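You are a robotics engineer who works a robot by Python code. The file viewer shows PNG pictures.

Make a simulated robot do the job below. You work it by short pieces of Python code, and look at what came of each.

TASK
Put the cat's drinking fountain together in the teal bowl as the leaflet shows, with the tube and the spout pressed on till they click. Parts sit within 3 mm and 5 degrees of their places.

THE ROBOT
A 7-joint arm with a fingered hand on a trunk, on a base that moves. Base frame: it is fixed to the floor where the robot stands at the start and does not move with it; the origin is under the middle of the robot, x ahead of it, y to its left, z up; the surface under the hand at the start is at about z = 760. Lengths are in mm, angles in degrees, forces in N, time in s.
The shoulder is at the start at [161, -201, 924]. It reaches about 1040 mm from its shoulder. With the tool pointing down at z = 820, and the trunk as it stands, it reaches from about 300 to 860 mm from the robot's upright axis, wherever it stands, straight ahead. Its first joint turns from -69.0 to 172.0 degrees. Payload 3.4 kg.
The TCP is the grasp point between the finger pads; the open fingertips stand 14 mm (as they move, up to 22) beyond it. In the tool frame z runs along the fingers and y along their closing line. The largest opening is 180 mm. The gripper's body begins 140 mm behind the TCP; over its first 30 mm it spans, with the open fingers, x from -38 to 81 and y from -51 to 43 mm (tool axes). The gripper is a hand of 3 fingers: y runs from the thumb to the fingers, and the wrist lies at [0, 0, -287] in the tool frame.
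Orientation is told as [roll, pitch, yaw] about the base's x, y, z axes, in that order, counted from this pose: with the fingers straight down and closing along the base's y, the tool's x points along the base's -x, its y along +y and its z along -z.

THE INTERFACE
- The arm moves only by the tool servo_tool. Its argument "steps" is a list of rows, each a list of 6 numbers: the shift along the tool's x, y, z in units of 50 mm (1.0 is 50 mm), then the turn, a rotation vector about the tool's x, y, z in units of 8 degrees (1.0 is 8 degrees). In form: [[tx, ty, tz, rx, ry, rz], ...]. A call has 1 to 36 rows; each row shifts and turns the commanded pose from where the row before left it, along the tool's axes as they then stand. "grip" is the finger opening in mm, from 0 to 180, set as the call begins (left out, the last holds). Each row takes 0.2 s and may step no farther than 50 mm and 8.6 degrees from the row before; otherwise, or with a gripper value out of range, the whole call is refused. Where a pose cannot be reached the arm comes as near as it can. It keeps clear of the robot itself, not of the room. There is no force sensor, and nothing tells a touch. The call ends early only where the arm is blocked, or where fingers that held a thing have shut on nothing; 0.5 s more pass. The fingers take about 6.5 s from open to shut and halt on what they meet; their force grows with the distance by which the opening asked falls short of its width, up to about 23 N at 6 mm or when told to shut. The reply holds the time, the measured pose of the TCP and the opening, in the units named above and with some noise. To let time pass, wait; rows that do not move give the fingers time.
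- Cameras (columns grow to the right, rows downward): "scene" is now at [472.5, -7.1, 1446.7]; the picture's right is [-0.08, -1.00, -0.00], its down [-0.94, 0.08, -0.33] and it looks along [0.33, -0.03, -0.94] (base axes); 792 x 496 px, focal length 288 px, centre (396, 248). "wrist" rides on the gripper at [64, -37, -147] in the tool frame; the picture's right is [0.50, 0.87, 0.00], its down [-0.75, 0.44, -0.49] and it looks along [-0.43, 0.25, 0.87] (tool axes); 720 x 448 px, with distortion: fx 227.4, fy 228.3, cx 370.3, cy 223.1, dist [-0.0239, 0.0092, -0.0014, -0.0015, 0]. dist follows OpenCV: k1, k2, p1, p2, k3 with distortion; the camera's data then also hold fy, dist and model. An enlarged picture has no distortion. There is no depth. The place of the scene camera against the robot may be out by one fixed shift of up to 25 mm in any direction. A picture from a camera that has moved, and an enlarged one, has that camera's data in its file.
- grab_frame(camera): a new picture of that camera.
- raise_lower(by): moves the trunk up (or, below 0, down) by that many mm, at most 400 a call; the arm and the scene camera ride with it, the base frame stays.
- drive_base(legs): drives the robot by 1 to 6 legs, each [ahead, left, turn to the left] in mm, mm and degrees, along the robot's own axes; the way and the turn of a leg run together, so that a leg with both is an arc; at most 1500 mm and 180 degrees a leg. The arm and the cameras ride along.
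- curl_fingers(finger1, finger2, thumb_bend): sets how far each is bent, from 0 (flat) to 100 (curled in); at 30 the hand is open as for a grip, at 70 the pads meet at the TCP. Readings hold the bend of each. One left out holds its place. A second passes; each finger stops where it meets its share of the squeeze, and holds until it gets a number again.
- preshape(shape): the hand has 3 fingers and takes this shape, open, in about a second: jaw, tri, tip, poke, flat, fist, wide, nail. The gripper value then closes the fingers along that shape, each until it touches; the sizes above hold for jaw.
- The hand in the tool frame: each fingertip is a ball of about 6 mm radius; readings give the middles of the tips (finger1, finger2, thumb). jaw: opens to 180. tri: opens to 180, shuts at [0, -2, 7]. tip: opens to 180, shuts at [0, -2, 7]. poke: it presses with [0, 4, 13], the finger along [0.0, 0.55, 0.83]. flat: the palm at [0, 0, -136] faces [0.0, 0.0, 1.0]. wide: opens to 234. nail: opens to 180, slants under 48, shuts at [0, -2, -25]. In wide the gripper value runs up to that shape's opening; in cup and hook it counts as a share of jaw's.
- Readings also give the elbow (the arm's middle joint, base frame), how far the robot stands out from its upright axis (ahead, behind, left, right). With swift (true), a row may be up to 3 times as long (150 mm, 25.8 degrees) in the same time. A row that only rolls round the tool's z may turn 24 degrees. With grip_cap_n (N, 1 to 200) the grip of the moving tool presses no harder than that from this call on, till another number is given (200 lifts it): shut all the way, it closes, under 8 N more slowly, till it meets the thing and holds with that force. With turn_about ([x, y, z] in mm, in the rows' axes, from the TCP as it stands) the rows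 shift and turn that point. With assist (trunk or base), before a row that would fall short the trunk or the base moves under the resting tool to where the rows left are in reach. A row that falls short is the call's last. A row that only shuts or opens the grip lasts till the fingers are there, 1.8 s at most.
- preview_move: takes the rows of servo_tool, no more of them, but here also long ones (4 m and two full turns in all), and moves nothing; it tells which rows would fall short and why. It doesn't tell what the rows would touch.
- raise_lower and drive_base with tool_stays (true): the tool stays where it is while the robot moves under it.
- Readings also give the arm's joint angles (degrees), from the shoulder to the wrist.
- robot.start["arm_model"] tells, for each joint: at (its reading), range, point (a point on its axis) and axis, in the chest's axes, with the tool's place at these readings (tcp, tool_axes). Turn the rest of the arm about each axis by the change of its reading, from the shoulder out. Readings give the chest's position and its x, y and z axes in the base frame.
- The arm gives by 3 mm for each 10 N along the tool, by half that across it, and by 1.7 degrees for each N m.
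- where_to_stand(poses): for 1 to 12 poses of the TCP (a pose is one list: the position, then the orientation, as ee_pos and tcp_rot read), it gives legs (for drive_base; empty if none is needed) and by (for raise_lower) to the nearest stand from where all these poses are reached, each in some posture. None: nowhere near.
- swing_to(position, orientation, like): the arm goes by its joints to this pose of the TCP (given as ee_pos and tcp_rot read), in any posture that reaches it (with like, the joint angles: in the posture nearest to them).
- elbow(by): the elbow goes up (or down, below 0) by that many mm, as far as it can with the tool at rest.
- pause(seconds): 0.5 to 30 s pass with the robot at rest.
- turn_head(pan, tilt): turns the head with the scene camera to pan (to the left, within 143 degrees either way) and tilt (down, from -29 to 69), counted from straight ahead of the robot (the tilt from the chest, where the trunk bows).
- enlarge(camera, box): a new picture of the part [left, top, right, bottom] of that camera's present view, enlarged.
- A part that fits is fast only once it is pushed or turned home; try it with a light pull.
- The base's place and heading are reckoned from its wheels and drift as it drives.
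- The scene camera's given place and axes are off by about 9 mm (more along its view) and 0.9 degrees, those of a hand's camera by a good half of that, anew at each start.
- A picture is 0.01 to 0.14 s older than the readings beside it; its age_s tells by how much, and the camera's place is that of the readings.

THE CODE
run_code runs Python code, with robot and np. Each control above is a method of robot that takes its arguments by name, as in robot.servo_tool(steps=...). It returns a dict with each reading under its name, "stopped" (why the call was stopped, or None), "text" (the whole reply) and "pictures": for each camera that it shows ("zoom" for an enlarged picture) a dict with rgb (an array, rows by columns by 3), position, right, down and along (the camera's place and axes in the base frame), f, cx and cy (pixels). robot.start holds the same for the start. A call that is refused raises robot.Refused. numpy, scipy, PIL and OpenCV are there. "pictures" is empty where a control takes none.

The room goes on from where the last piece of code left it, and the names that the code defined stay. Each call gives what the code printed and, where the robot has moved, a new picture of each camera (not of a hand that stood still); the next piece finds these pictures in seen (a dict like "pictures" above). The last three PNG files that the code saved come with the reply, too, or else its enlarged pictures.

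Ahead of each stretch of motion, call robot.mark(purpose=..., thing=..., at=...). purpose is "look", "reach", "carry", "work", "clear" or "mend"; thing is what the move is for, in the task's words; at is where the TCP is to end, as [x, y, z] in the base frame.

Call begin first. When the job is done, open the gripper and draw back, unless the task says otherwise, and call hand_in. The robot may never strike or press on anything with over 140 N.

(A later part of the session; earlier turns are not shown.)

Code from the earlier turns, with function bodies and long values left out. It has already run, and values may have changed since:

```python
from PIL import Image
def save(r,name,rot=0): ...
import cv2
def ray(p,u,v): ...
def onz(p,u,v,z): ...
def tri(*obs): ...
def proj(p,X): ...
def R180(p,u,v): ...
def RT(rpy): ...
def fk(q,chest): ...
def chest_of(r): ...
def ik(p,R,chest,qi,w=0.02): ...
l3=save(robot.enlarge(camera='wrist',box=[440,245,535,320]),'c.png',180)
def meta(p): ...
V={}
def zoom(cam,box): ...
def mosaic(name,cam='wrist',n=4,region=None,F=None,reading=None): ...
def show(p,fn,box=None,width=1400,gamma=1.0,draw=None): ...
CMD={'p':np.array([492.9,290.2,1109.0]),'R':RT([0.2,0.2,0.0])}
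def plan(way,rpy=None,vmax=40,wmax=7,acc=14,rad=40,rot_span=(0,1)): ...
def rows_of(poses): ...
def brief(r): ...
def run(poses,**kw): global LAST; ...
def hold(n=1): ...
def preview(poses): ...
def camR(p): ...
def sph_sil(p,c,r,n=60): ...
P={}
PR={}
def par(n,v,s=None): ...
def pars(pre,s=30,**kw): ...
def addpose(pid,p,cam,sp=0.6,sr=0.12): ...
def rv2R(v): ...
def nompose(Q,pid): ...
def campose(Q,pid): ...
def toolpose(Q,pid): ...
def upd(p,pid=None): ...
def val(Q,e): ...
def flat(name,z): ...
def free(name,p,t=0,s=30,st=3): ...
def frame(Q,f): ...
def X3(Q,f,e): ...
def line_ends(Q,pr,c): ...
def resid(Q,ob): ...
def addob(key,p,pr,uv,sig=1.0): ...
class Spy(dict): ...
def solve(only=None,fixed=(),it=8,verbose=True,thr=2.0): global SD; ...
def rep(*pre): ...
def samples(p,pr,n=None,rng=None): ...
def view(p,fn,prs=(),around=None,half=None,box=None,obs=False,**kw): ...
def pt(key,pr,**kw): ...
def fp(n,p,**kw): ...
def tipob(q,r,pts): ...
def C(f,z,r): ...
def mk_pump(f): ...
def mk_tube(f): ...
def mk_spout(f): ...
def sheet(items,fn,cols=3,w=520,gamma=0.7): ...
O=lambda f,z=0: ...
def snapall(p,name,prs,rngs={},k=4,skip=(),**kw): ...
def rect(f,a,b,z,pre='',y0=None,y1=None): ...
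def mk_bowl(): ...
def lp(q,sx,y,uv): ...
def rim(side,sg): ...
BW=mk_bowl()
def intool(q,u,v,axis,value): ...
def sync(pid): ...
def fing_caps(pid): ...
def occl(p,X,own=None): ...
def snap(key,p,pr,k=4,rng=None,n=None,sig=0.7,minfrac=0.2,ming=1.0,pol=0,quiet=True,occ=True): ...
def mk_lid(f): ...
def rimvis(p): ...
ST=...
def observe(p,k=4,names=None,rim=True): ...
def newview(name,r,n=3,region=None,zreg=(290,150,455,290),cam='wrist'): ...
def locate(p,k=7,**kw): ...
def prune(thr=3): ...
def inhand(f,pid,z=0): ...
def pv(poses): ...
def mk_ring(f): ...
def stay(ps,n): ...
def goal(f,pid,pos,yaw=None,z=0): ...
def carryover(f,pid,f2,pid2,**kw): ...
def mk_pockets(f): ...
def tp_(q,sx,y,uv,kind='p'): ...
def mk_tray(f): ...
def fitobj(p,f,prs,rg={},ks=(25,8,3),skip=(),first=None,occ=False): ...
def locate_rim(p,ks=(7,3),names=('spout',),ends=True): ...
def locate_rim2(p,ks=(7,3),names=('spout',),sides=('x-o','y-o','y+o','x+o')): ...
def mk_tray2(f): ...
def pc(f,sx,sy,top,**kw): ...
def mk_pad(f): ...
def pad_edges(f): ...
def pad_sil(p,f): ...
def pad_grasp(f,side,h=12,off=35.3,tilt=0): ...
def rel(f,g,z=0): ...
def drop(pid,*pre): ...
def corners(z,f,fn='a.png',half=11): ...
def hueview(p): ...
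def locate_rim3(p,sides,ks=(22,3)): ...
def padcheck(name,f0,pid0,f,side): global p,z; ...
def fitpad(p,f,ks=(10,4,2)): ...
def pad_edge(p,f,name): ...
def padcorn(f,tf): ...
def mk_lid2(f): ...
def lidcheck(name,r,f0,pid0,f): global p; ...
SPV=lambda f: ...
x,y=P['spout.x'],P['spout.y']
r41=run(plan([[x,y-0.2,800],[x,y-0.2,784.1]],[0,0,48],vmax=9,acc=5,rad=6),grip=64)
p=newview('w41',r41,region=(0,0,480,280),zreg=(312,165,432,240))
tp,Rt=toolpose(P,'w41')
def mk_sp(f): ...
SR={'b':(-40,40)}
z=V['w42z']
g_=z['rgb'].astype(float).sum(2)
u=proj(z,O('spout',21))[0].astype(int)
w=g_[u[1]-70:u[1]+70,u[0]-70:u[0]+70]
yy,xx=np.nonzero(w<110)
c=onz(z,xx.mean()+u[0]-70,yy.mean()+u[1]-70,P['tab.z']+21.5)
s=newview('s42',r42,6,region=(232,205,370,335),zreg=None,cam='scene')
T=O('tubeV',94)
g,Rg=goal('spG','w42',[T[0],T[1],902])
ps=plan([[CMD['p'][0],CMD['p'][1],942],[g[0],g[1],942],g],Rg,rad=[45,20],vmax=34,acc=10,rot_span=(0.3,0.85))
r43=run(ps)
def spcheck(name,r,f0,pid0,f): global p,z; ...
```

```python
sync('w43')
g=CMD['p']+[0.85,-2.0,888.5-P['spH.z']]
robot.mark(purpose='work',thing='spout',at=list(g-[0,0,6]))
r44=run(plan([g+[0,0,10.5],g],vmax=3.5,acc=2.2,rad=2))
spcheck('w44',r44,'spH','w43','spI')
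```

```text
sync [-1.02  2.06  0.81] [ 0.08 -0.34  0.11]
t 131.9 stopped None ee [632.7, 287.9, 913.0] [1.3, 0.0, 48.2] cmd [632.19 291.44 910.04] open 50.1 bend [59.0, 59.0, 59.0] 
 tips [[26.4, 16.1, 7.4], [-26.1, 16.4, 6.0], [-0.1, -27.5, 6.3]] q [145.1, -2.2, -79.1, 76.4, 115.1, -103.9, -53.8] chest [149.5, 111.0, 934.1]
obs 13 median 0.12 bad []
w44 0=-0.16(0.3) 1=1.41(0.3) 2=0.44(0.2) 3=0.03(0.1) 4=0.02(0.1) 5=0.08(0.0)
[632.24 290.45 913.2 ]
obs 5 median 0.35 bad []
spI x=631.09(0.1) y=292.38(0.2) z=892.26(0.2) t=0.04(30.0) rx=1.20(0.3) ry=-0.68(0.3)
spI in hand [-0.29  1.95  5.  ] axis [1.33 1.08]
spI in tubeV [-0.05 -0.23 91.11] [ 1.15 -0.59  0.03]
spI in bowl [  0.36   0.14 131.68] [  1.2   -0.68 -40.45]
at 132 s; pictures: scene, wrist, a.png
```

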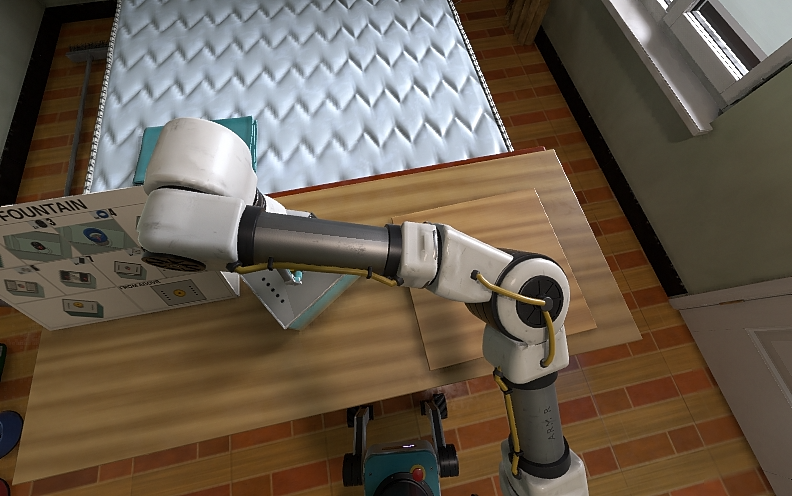

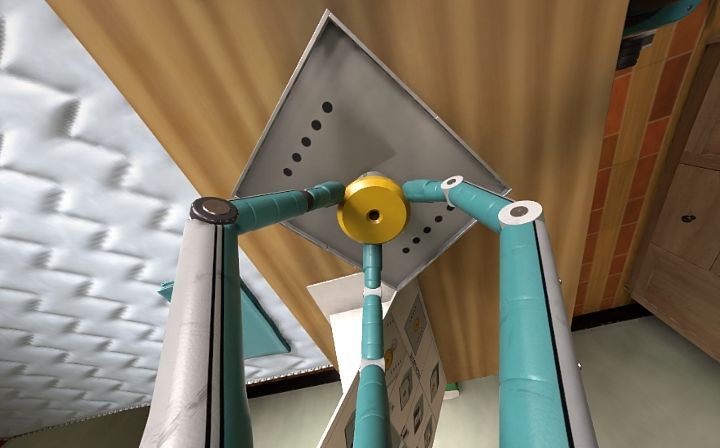

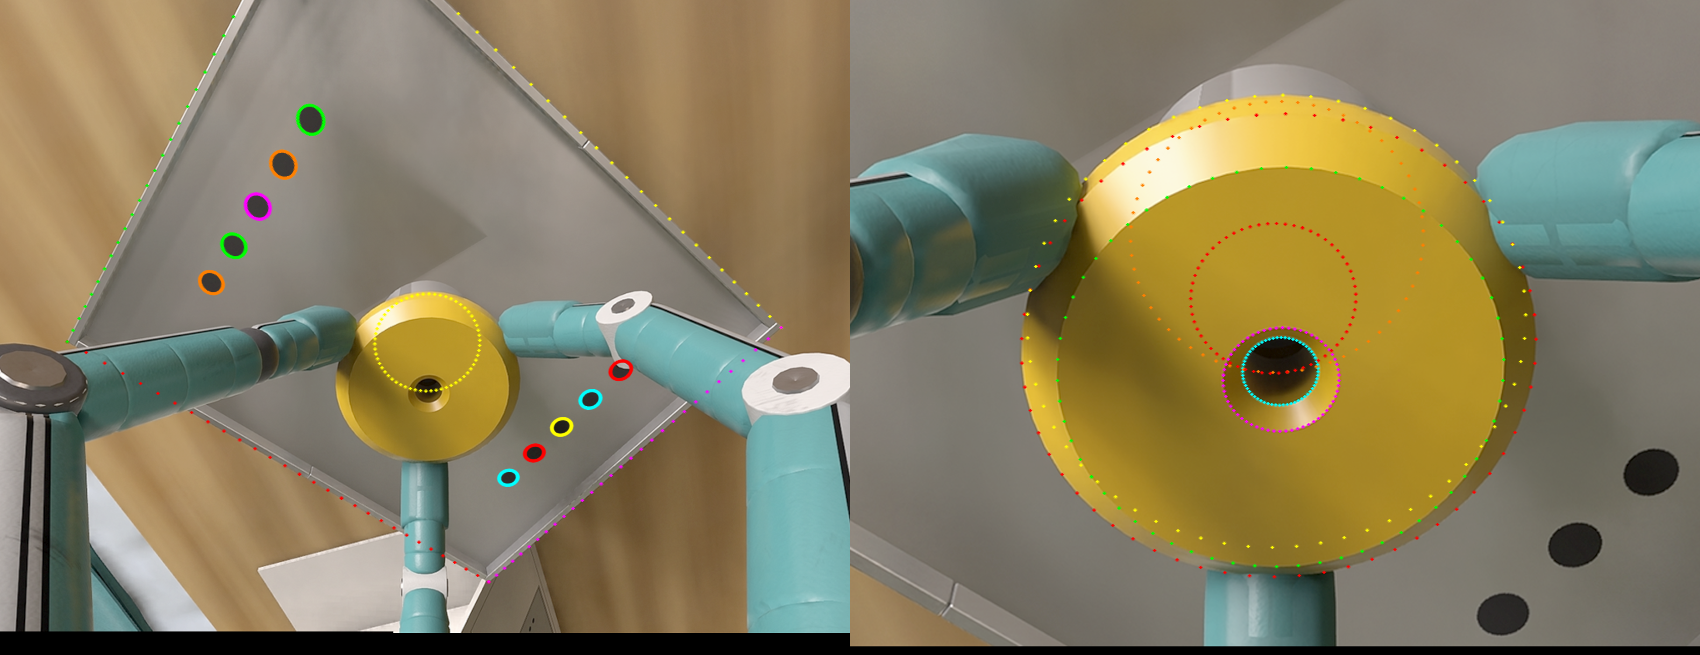

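```python
def crop(im,box,s,gamma=0.6):
    x0,y0,x1,y1=box
    o=cv2.warpAffine(im,np.array([[s,0,-s*x0],[0,s,-s*y0]],float),(int((x1-x0)*s),int((y1-y0)*s)),flags=cv2.INTER_CUBIC)
    return (255*(o/255.)**gamma).astype(np.uint8)
Image.fromarray(crop(np.ascontiguousarray(l3['rgb'][::-1,::-1]),(120,176,290,376),5)).save('a.png')
lz=zoom('scene',[30,280,162,362]);Image.fromarray(crop(lz['rgb'],(160,80,470,260),4)).save('b.png')
sheet([(V['w43z'],[C('spH',13,4),C('spH',5,4)],O('spH',18),9),(V['w44z'],[C('spI',13,4),C('spI',5,4)],O('spI',18),9),(V['w3'],[C('spout',0,15),C('spout',0,18)],O('spout',3),28)],'c.png',cols=3,w=560,gamma=0.45);
```

```text
at 132 s; pictures: a.png, b.png, c.png
```

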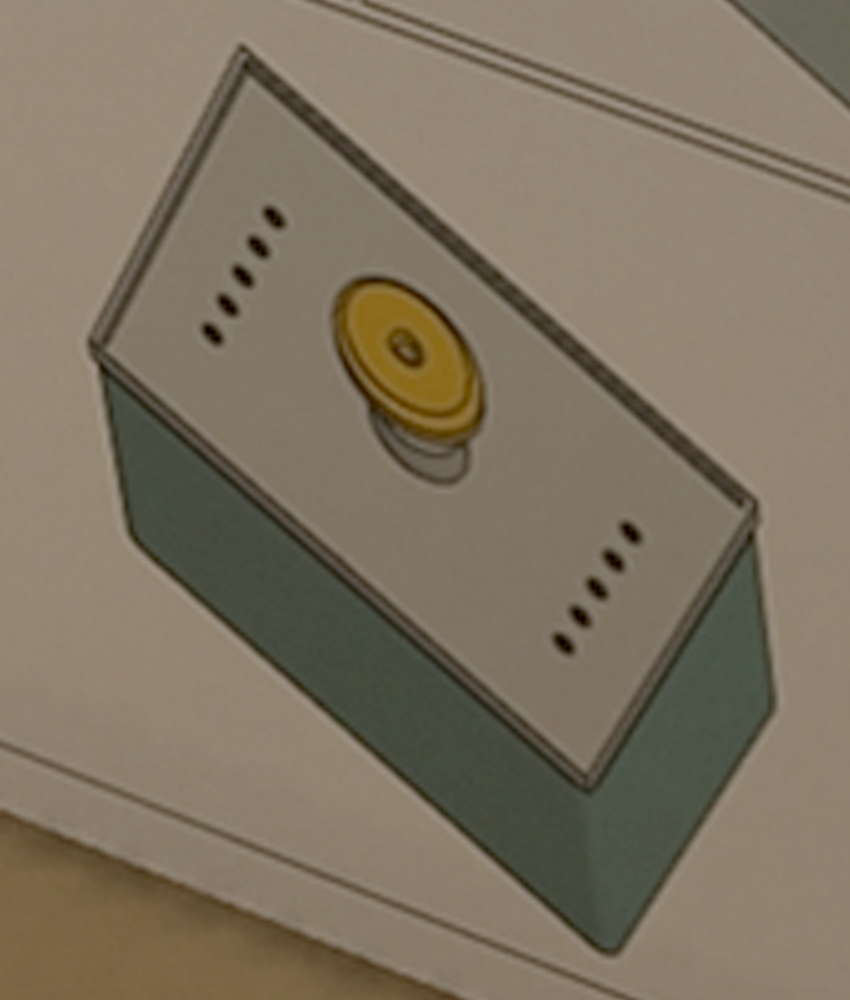

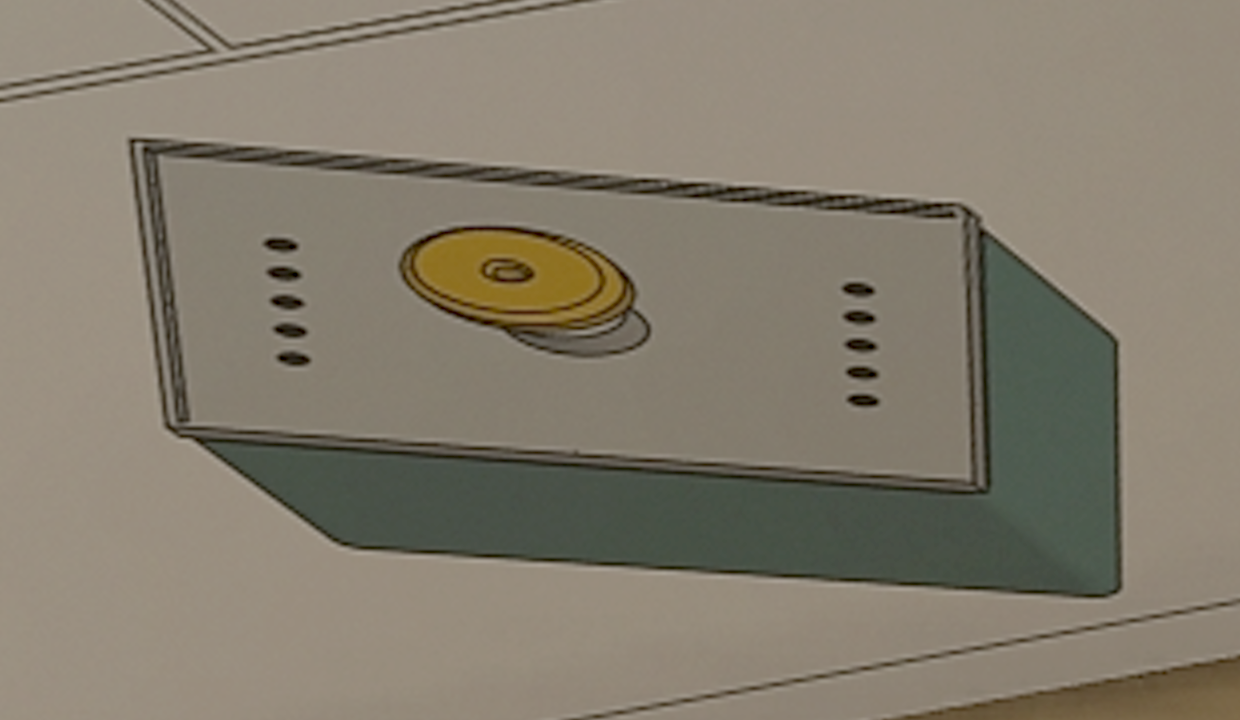

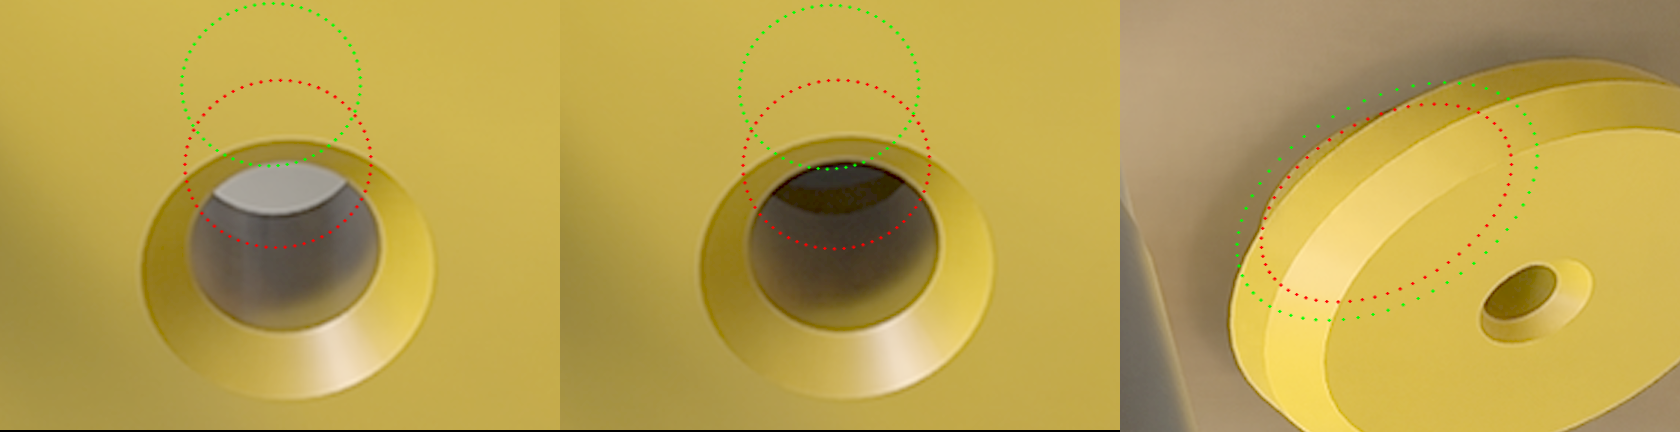

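```python
g=CMD['p']+[0.3,0.7,-2.5]
r45=run(plan([g+[0,0,2.5],g],vmax=1.2,acc=1.0,rad=0.4))
spcheck('w45',r45,'spI','w44','spJ')
```

```text
t 132.8 stopped None ee [632.0, 288.6, 908.2] [1.2, 0.2, 48.3] cmd [632.49 292.14 907.54] open 49.8 bend [59.0, 59.0, 59.0] 
 tips [[26.4, 16.1, 7.4], [-26.1, 16.4, 6.0], [-0.1, -27.5, 6.3]] q [144.8, -2.2, -79.3, 76.7, 114.9, -103.8, -53.7] chest [150.0, 111.0, 933.8]
obs 13 median 0.14 bad []
w45 0=-0.12(0.3) 1=0.59(0.3) 2=-0.93(0.2) 3=0.05(0.1) 4=0.08(0.1) 5=-0.01(0.0)
[632.43 290.6  907.78]
obs 5 median 0.35 bad []
spJ x=631.18(0.1) y=292.13(0.2) z=886.28(0.2) t=0.04(30.0) rx=0.13(0.3) ry=-0.31(0.3)
spJ in hand [-0.26  1.87  5.55] axis [0.61 1.41]
spJ in tubeV [ 0.03 -0.48 85.12] [ 0.08 -0.22  0.04]
spJ in bowl [  0.27  -0.11 125.7 ] [  0.13  -0.31 -40.44]
at 133 s; pictures: scene, wrist, a.png
```

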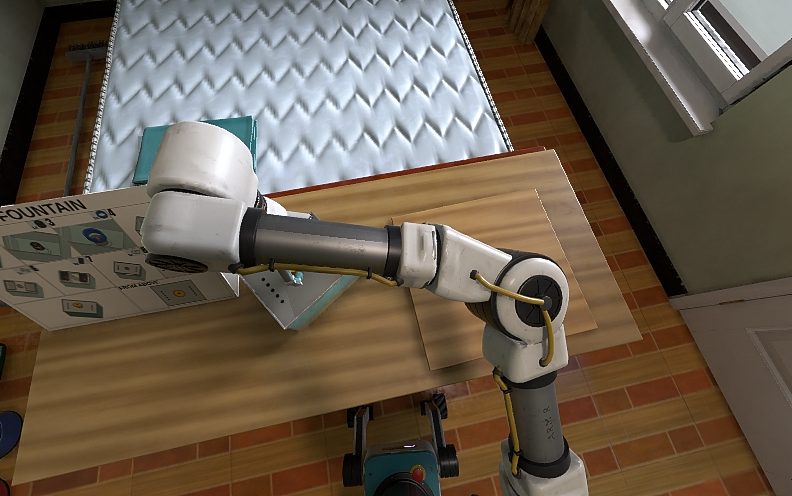

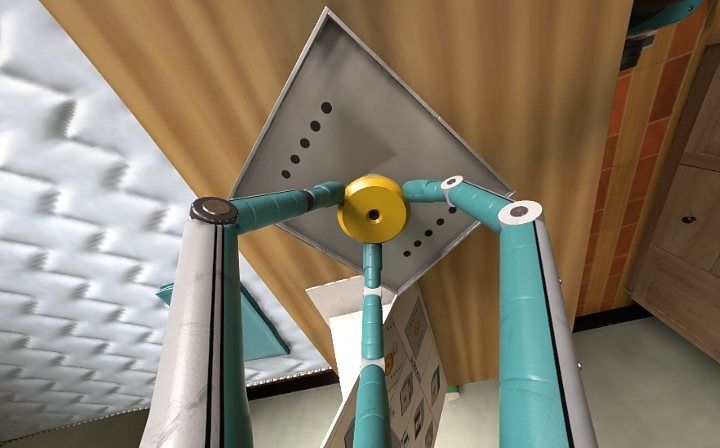

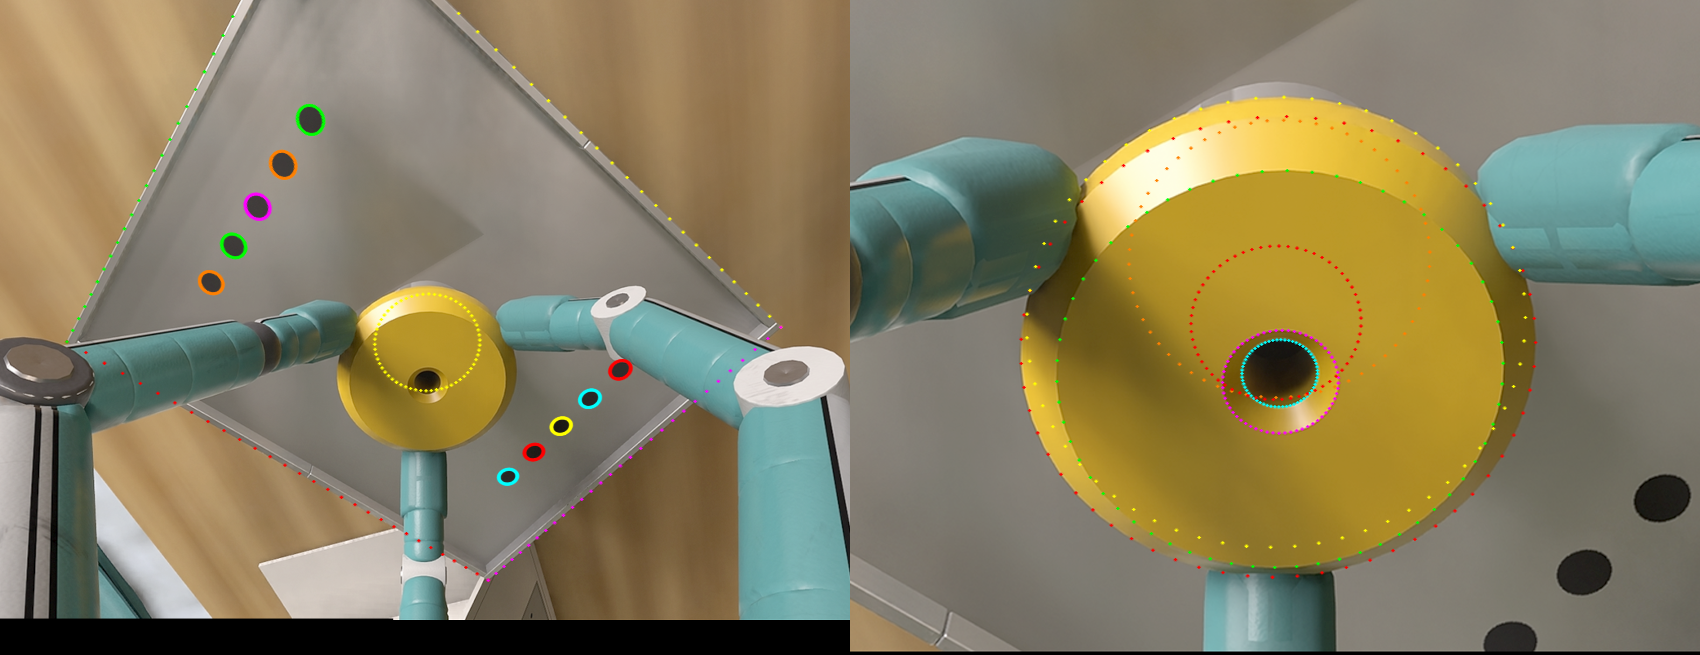

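```python
r46=run(plan([CMD['p']+[0,0.2,-8.3]],vmax=2.5,acc=2))
spcheck('w46',r46,'spJ','w45','spK')
```

```text
t 133.9 stopped None ee [633.5, 289.0, 905.3] [1.2, 0.1, 48.3] cmd [632.49 292.34 899.24] open 49.9 bend [59.0, 59.0, 59.0] 
 tips [[26.4, 16.1, 7.4], [-26.3, 17.1, 6.6], [-0.1, -27.5, 6.3]] q [145.7, -1.9, -80.5, 76.9, 115.8, -102.6, -54.0] chest [150.1, 110.6, 932.1]
obs 13 median 0.14 bad []
w46 0=-0.38(0.3) 1=0.30(0.3) 2=0.23(0.2) 3=0.01(0.1) 4=0.05(0.1) 5=-0.01(0.0)
[632.84 290.43 905.12]
obs 5 median 0.34 bad []
spK x=631.45(0.1) y=292.21(0.2) z=884.49(0.2) t=0.07(30.0) rx=0.58(0.3) ry=0.07(0.3)
spK in hand [-0.3   1.98  4.68] axis [0.49 0.9 ]
spK in tubeV [ 0.3  -0.41 83.33] [0.52 0.16 0.07]
spK in bowl [  0.52  -0.23 123.91] [  0.58   0.07 -40.42]
at 134 s; pictures: scene, wrist, a.png
```

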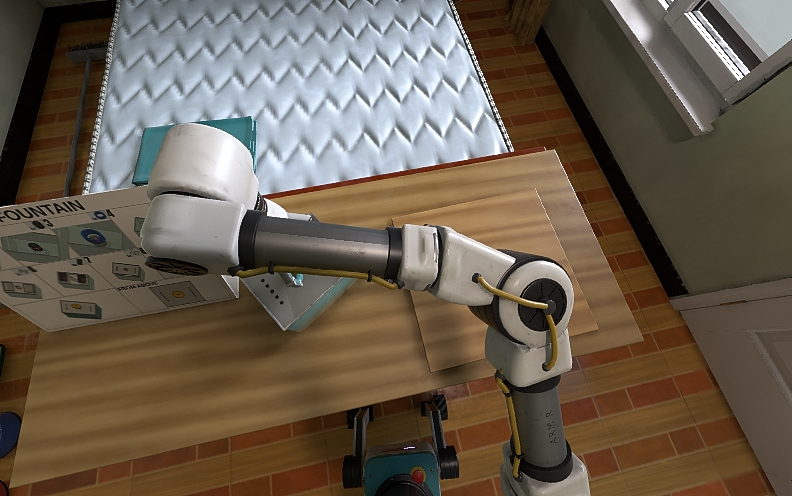

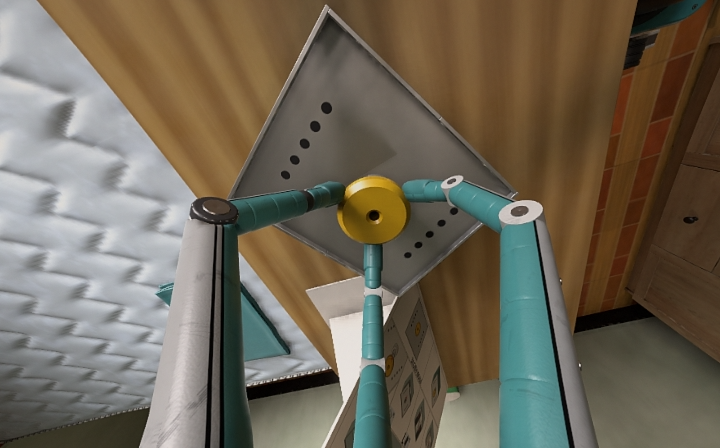

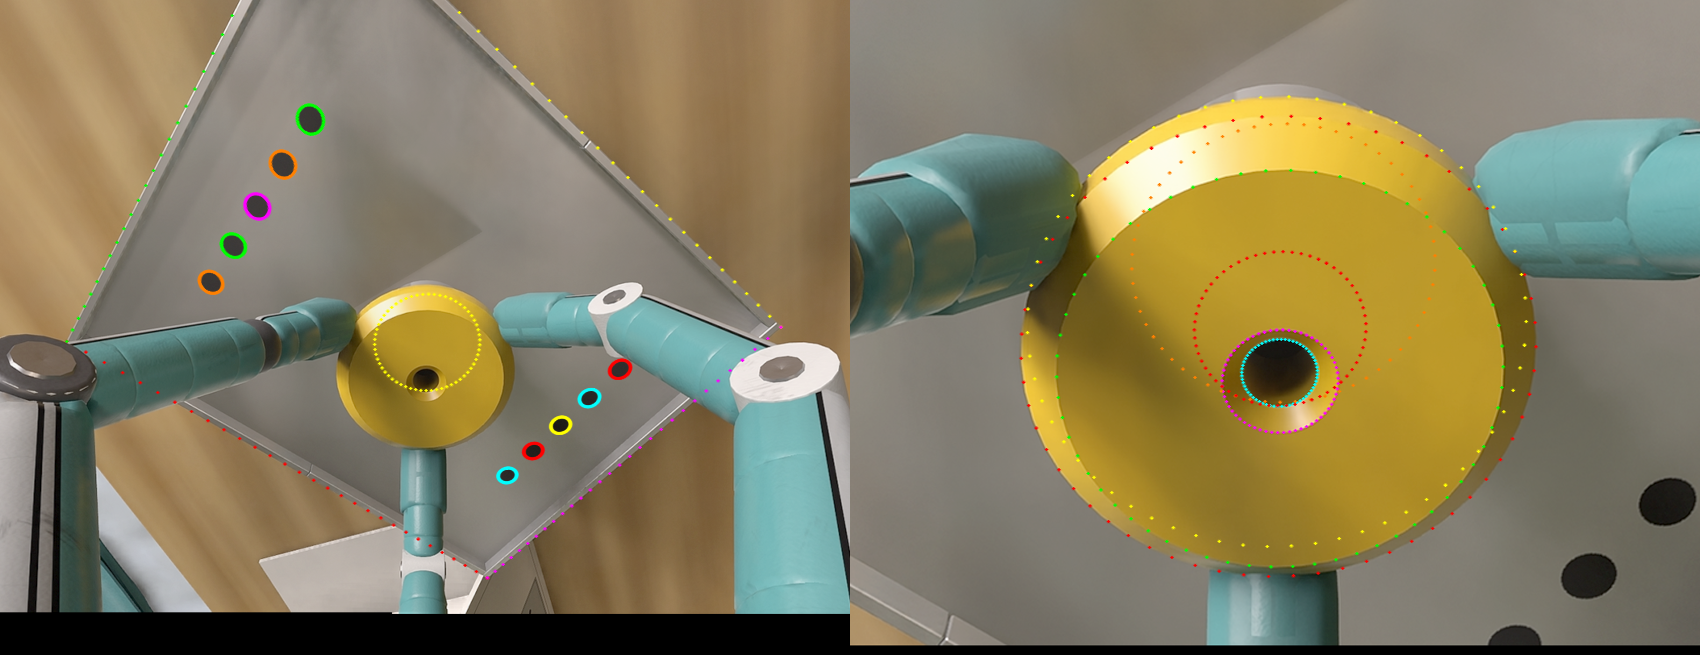

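```python
def bore(items,fn='a.png'):
    ims=[]
    for v,f in items:
        zz=upd(V[v]);u=proj(zz,O(f,21))[0]
        c=cv2.warpAffine(zz['rgb'].astype(np.float32),np.array([[5,0,220-5*u[0]],[0,5,220-5*u[1]]]),(440,440),flags=cv2.INTER_CUBIC)
        ims.append((255*np.clip(c/55.,0,1)**0.7).astype(np.uint8))
    Image.fromarray(np.hstack(ims)).save(fn)
bore([('w44z','spI'),('w45z','spJ'),('w46z','spK')])
print(r46['text'][-400:])
```

```text
6.9, 115.8, -102.6, -54.0]
elbow: [501.1, -46.6, 1102.2]
joints allow a turn about the tool's z of: [240.0, -120.0]
trunk travel left (down, up): [-40.0, 502.0]
robot x, y, heading: [-1.8, 109.5, -0.1]
stands out: [698.0, 257.0, 258.0, 263.0]
chest position: [150.1, 110.6, 932.1]
chest axes: [[0.8736, -0.0002, -0.4866], [0.0009, 1.0, 0.0012], [0.4866, -0.0015, 0.8736]]
head pan, tilt: [-4.9, 70.4]
at 134 s; pictures: a.png
```

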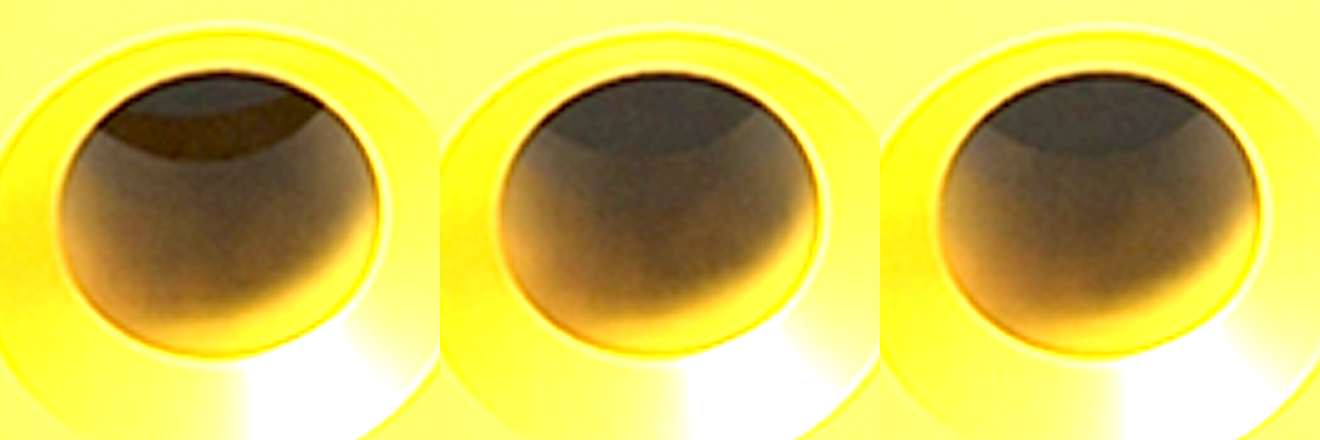

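```python
c=CMD['p'].copy();Rc=CMD['R']
robot.mark(purpose='work',thing='spout',at=[c[0],c[1],907.7])
r47=run([(np.array([c[0],c[1],zz]),Rc) for zz in(897.8,896.6,896.4,899,903,906,907.7)])
spcheck('w47',r47,'spK','w46','spL')
bore([('w45z','spJ'),('w46z','spK'),('w47z','spL')],'b.png')
for v,f in[('w45z','spJ'),('w46z','spK'),('w47z','spL')]:
    zz=V[v];u=np.round(proj(zz,O(f,21))[0]).astype(int);print(v,zz['rgb'][u[1]-24:u[1]-16,u[0]-10:u[0]+10].reshape(-1,3).mean(0),zz['rgb'][u[1]-8:u[1],u[0]-10:u[0]+10].reshape(-1,3).mean(0))
```

```text
t 135.8 stopped None ee [632.6, 288.5, 906.7] [1.2, 0.3, 48.3] cmd [632.49 292.34 907.7 ] open 49.6 bend [59.0, 59.0, 59.0] 
 tips [[26.4, 16.1, 7.4], [-25.5, 16.2, 6.0], [-0.1, -27.5, 6.3]] q [145.8, -2.0, -80.1, 76.9, 115.8, -103.2, -53.8] chest [150.3, 110.3, 929.8]
obs 13 median 0.15 bad []
w47 0=-0.55(0.3) 1=0.51(0.3) 2=-0.85(0.2) 3=0.01(0.1) 4=0.06(0.1) 5=0.05(0.0)
[632.3  290.17 906.42]
obs 5 median 0.35 bad []
spL x=630.95(0.1) y=291.76(0.2) z=884.87(0.2) t=0.07(30.0) rx=0.13(0.3) ry=0.20(0.3)
spL in hand [-0.34  1.88  5.59] axis [0.31 1.04]
spL in tubeV [-0.2  -0.86 83.72] [0.08 0.28 0.07]
spL in bowl [ -0.15  -0.24 124.3 ] [  0.13   0.2  -40.41]
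w45z [8.56 7.21 5.54] [11.7   8.24  4.46]
w46z [8.84 7.64 5.83] [12.89  9.05  4.64]
w47z [8.36 7.08 5.41] [11.72  8.07  4.23]
at 136 s; pictures: scene, wrist, a.png, b.png
```

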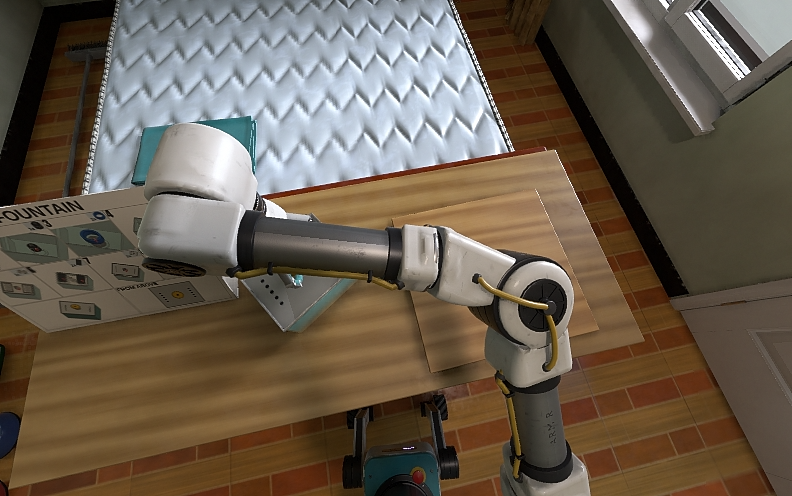

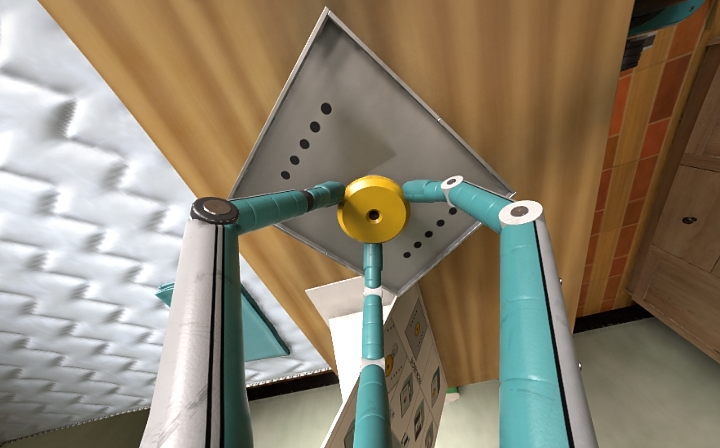

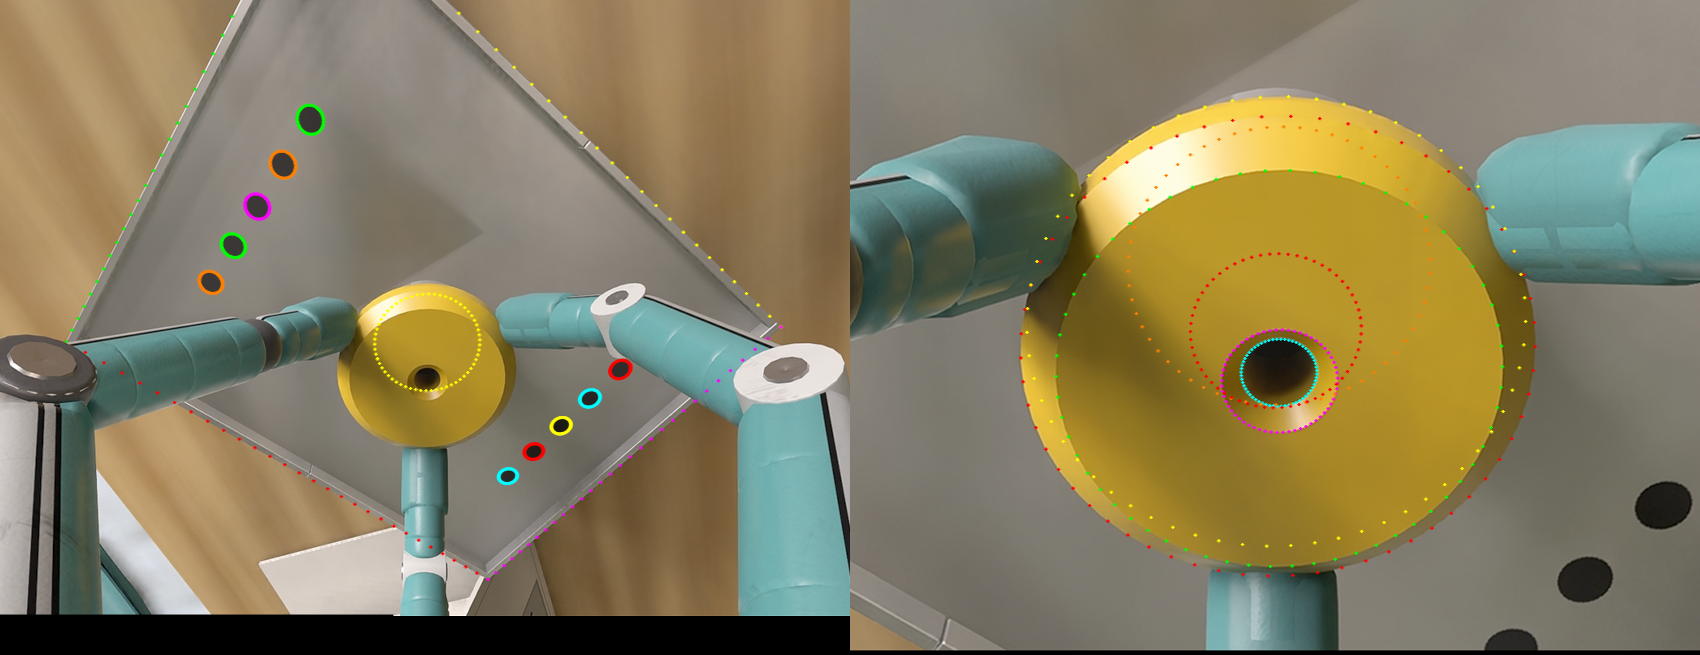

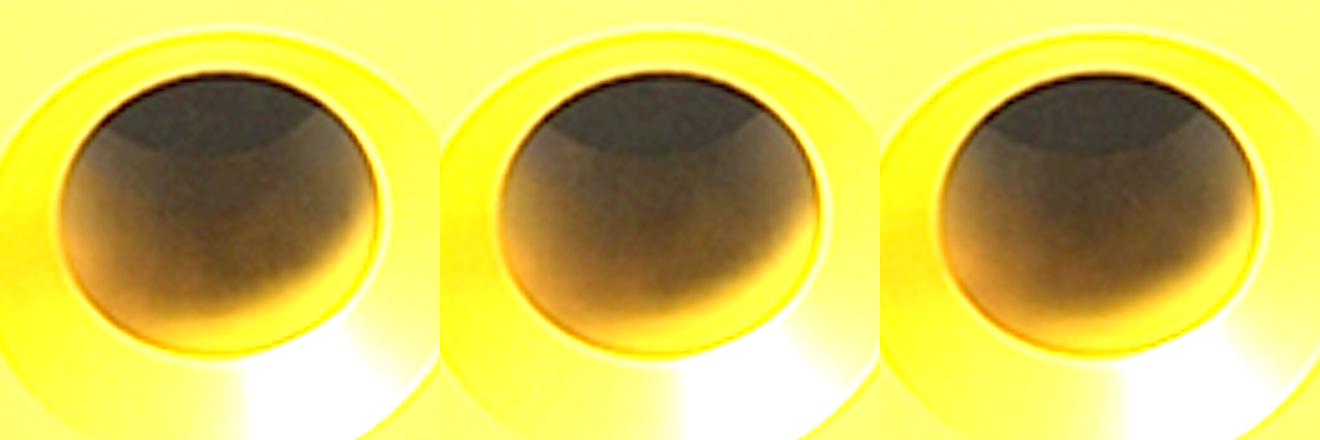

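```python
r48=run([(CMD['p']+[0,0,d],Rc) for d in(0.8,1.5)])
spcheck('w48',r48,'spL','w47','spM')
def trk(v):
    # sub-pixel pose of the spout in the camera, from dense edges
    zz=upd(V[v+'z']);f='tk'+v;src={'w42':'spG','w43':'spH','w44':'spI','w45':'spJ','w46':'spK','w47':'spL','w48':'spM'}[v]
    carryover(src,v,f,v)
    for n,pr in mk_sp(f).items():
        if n in 'thi': snap(f+n,zz,pr,k=2,n=360,occ=False)
    snap(f+'o',zz,mk_sp(f)['o'],k=2,n=120,rng=(-35,35),occ=False);snap(f+'b',zz,mk_sp(f)['b'],k=2,n=120,rng=(-35,35),occ=False)
    solve(only=[f+'.'],verbose=False);tp,Rt=toolpose(P,v);o,R=frame(P,f)
    print(v,np.round(Rt.T@(o+R[:,2]*16-tp),3).tolist(),np.round(np.degrees(Rt.T@R[:,2])[:2],2),'pump base if rigid',(o-R[:,2]*116)[:2]-O('bowl')[:2],'z',round(o[2],2))
for v in['w42','w43','w44','w45','w46','w47','w48']: trk(v)
```

```text
t 136.7 stopped None ee [632.8, 289.2, 908.3] [1.2, 0.3, 48.4] cmd [632.49 292.34 909.2 ] open 48.4 bend [59.0, 59.0, 60.0] 
 tips [[26.1, 16.8, 6.3], [-26.3, 16.9, 6.0], [0.7, -28.2, 6.5]] q [145.9, -2.0, -80.0, 76.7, 115.8, -103.4, -53.9] chest [150.4, 110.4, 929.9]
obs 13 median 0.14 bad []
w48 0=0.12(0.3) 1=1.12(0.3) 2=-0.91(0.2) 3=0.03(0.1) 4=0.01(0.1) 5=0.03(0.0)
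[632.54 289.92 908.69]
obs 5 median 0.34 bad []
spM x=631.08(0.1) y=291.66(0.2) z=886.90(0.2) t=0.09(30.0) rx=0.74(0.3) ry=0.57(0.3)
spM in hand [-0.32  1.86  5.83] axis [0.48 0.34]
spM in tubeV [-0.06 -0.95 85.75] [0.69 0.65 0.09]
spM in bowl [ -0.11  -0.41 126.33] [  0.74   0.57 -40.39]
w42 [-0.153, 1.593, 5.508] [0.64 1.41] pump base if rigid [-173.85   -9.49] z 762.41
w43 [-0.212, 1.856, 5.554] [0.54 1.3 ] pump base if rigid [-0.53  3.25] z 902.79
w44 [-0.295, 1.967, 4.984] [1.35 0.89] pump base if rigid [1.26 3.13] z 892.27
w45 [-0.254, 1.887, 5.53] [0.64 1.22] pump base if rigid [0.61 0.7 ] z 886.29
w46 [-0.295, 1.994, 4.653] [0.51 0.75] pump base if rigid [0.16 1.61] z 884.51
w47 [-0.338, 1.895, 5.576] [0.34 0.87] pump base if rigid [-0.61  0.3 ] z 884.89
w48 [-0.313, 1.874, 5.797] [0.52 0.15] pump base if rigid [-1.24  1.47] z 886.93
at 137 s; pictures: scene, wrist, a.png
```

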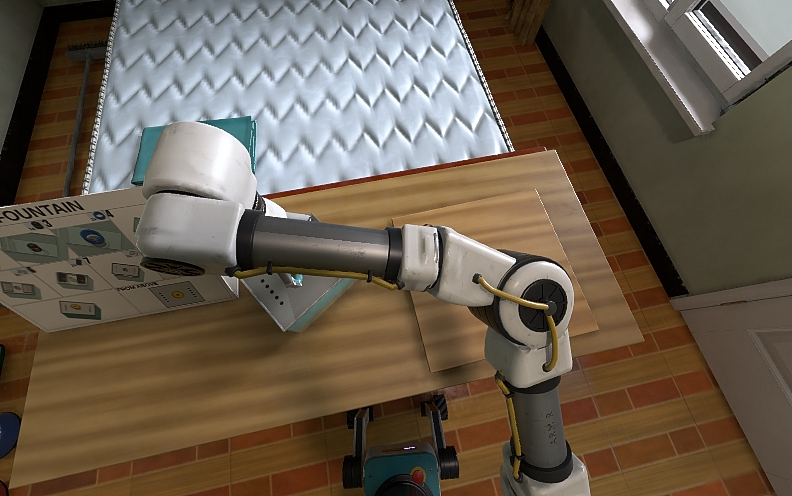

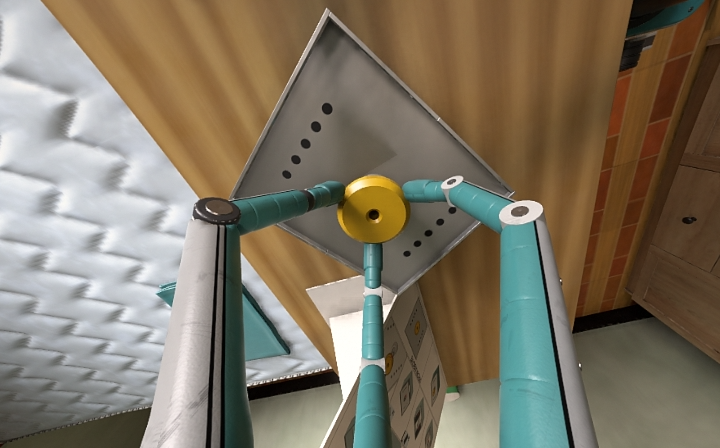

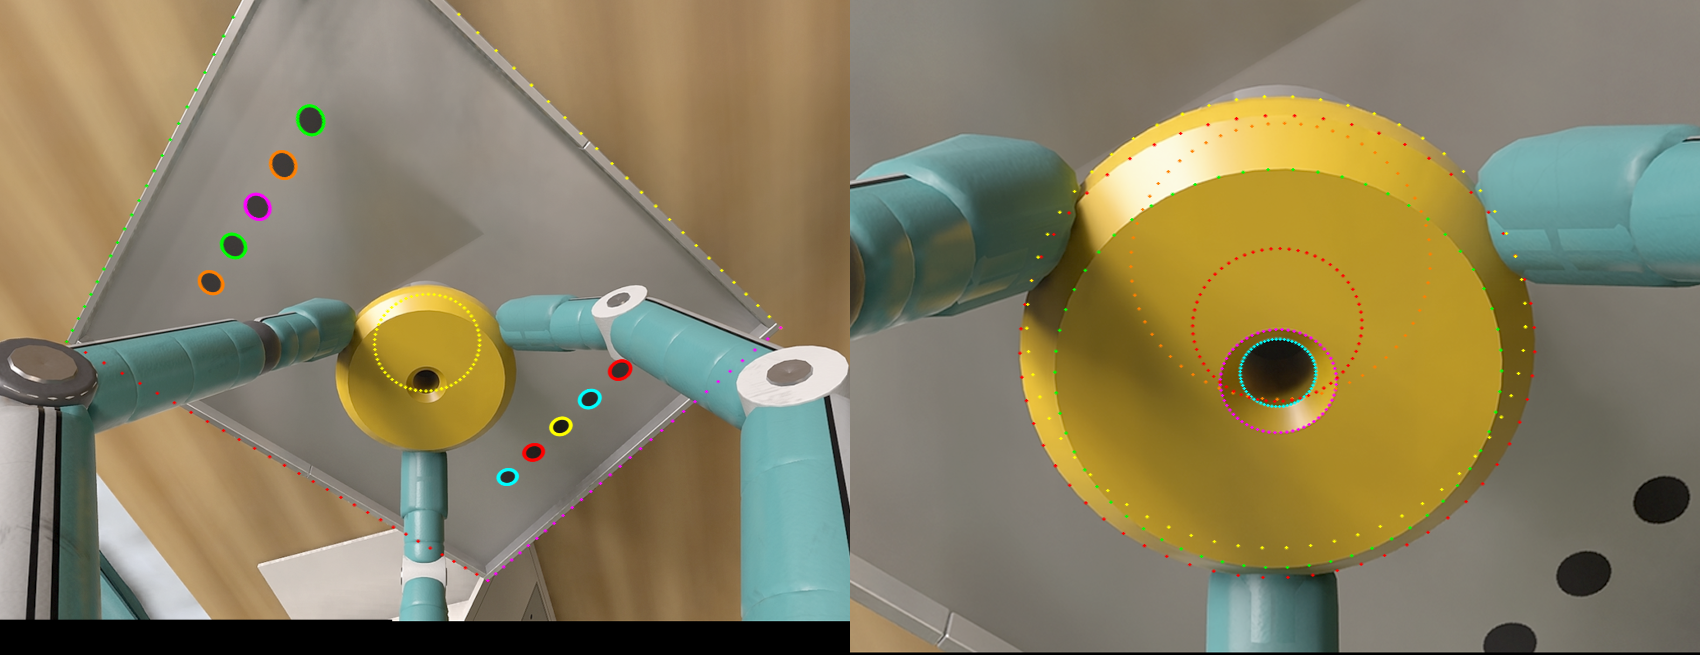

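```python
A=rv2R([-0.6,-0.45,0]);pc_=O('spM',10)
g=pc_+A@(CMD['p']-pc_);g[2]=902.0
robot.mark(purpose='work',thing='spout',at=[g[0],g[1],906])
r49=run(plan([g],A@CMD['R'],vmax=2,acc=1.0,rot_span=(0,.4)))
spcheck('w49',r49,'spM','w48','spN')
```

```text
t 138.0 stopped None ee [632.9, 288.6, 905.1] [0.9, 0.4, 48.2] cmd [632.39 292.47 902.  ] open 48.6 bend [59.0, 59.0, 60.0] 
 tips [[26.1, 16.8, 6.3], [-26.3, 16.9, 6.0], [0.7, -28.2, 6.5]] q [145.6, -2.4, -80.1, 76.6, 115.5, -103.5, -53.8] chest [150.2, 109.8, 931.3]
obs 13 median 0.14 bad []
w49 0=0.31(0.3) 1=1.14(0.3) 2=-0.57(0.2) 3=0.03(0.1) 4=0.02(0.1) 5=0.03(0.0)
[631.97 290.66 905.76]
obs 5 median 0.35 bad []
spN x=630.53(0.1) y=292.28(0.2) z=884.53(0.2) t=0.05(30.0) rx=0.32(0.3) ry=0.36(0.3)
spN in hand [-0.3   1.94  5.25] axis [0.54 0.46]
spN in tubeV [-0.62 -0.33 83.38] [0.26 0.45 0.05]
spN in bowl [ -0.13   0.43 123.96] [  0.32   0.36 -40.43]
at 138 s; pictures: scene, wrist, a.png
```

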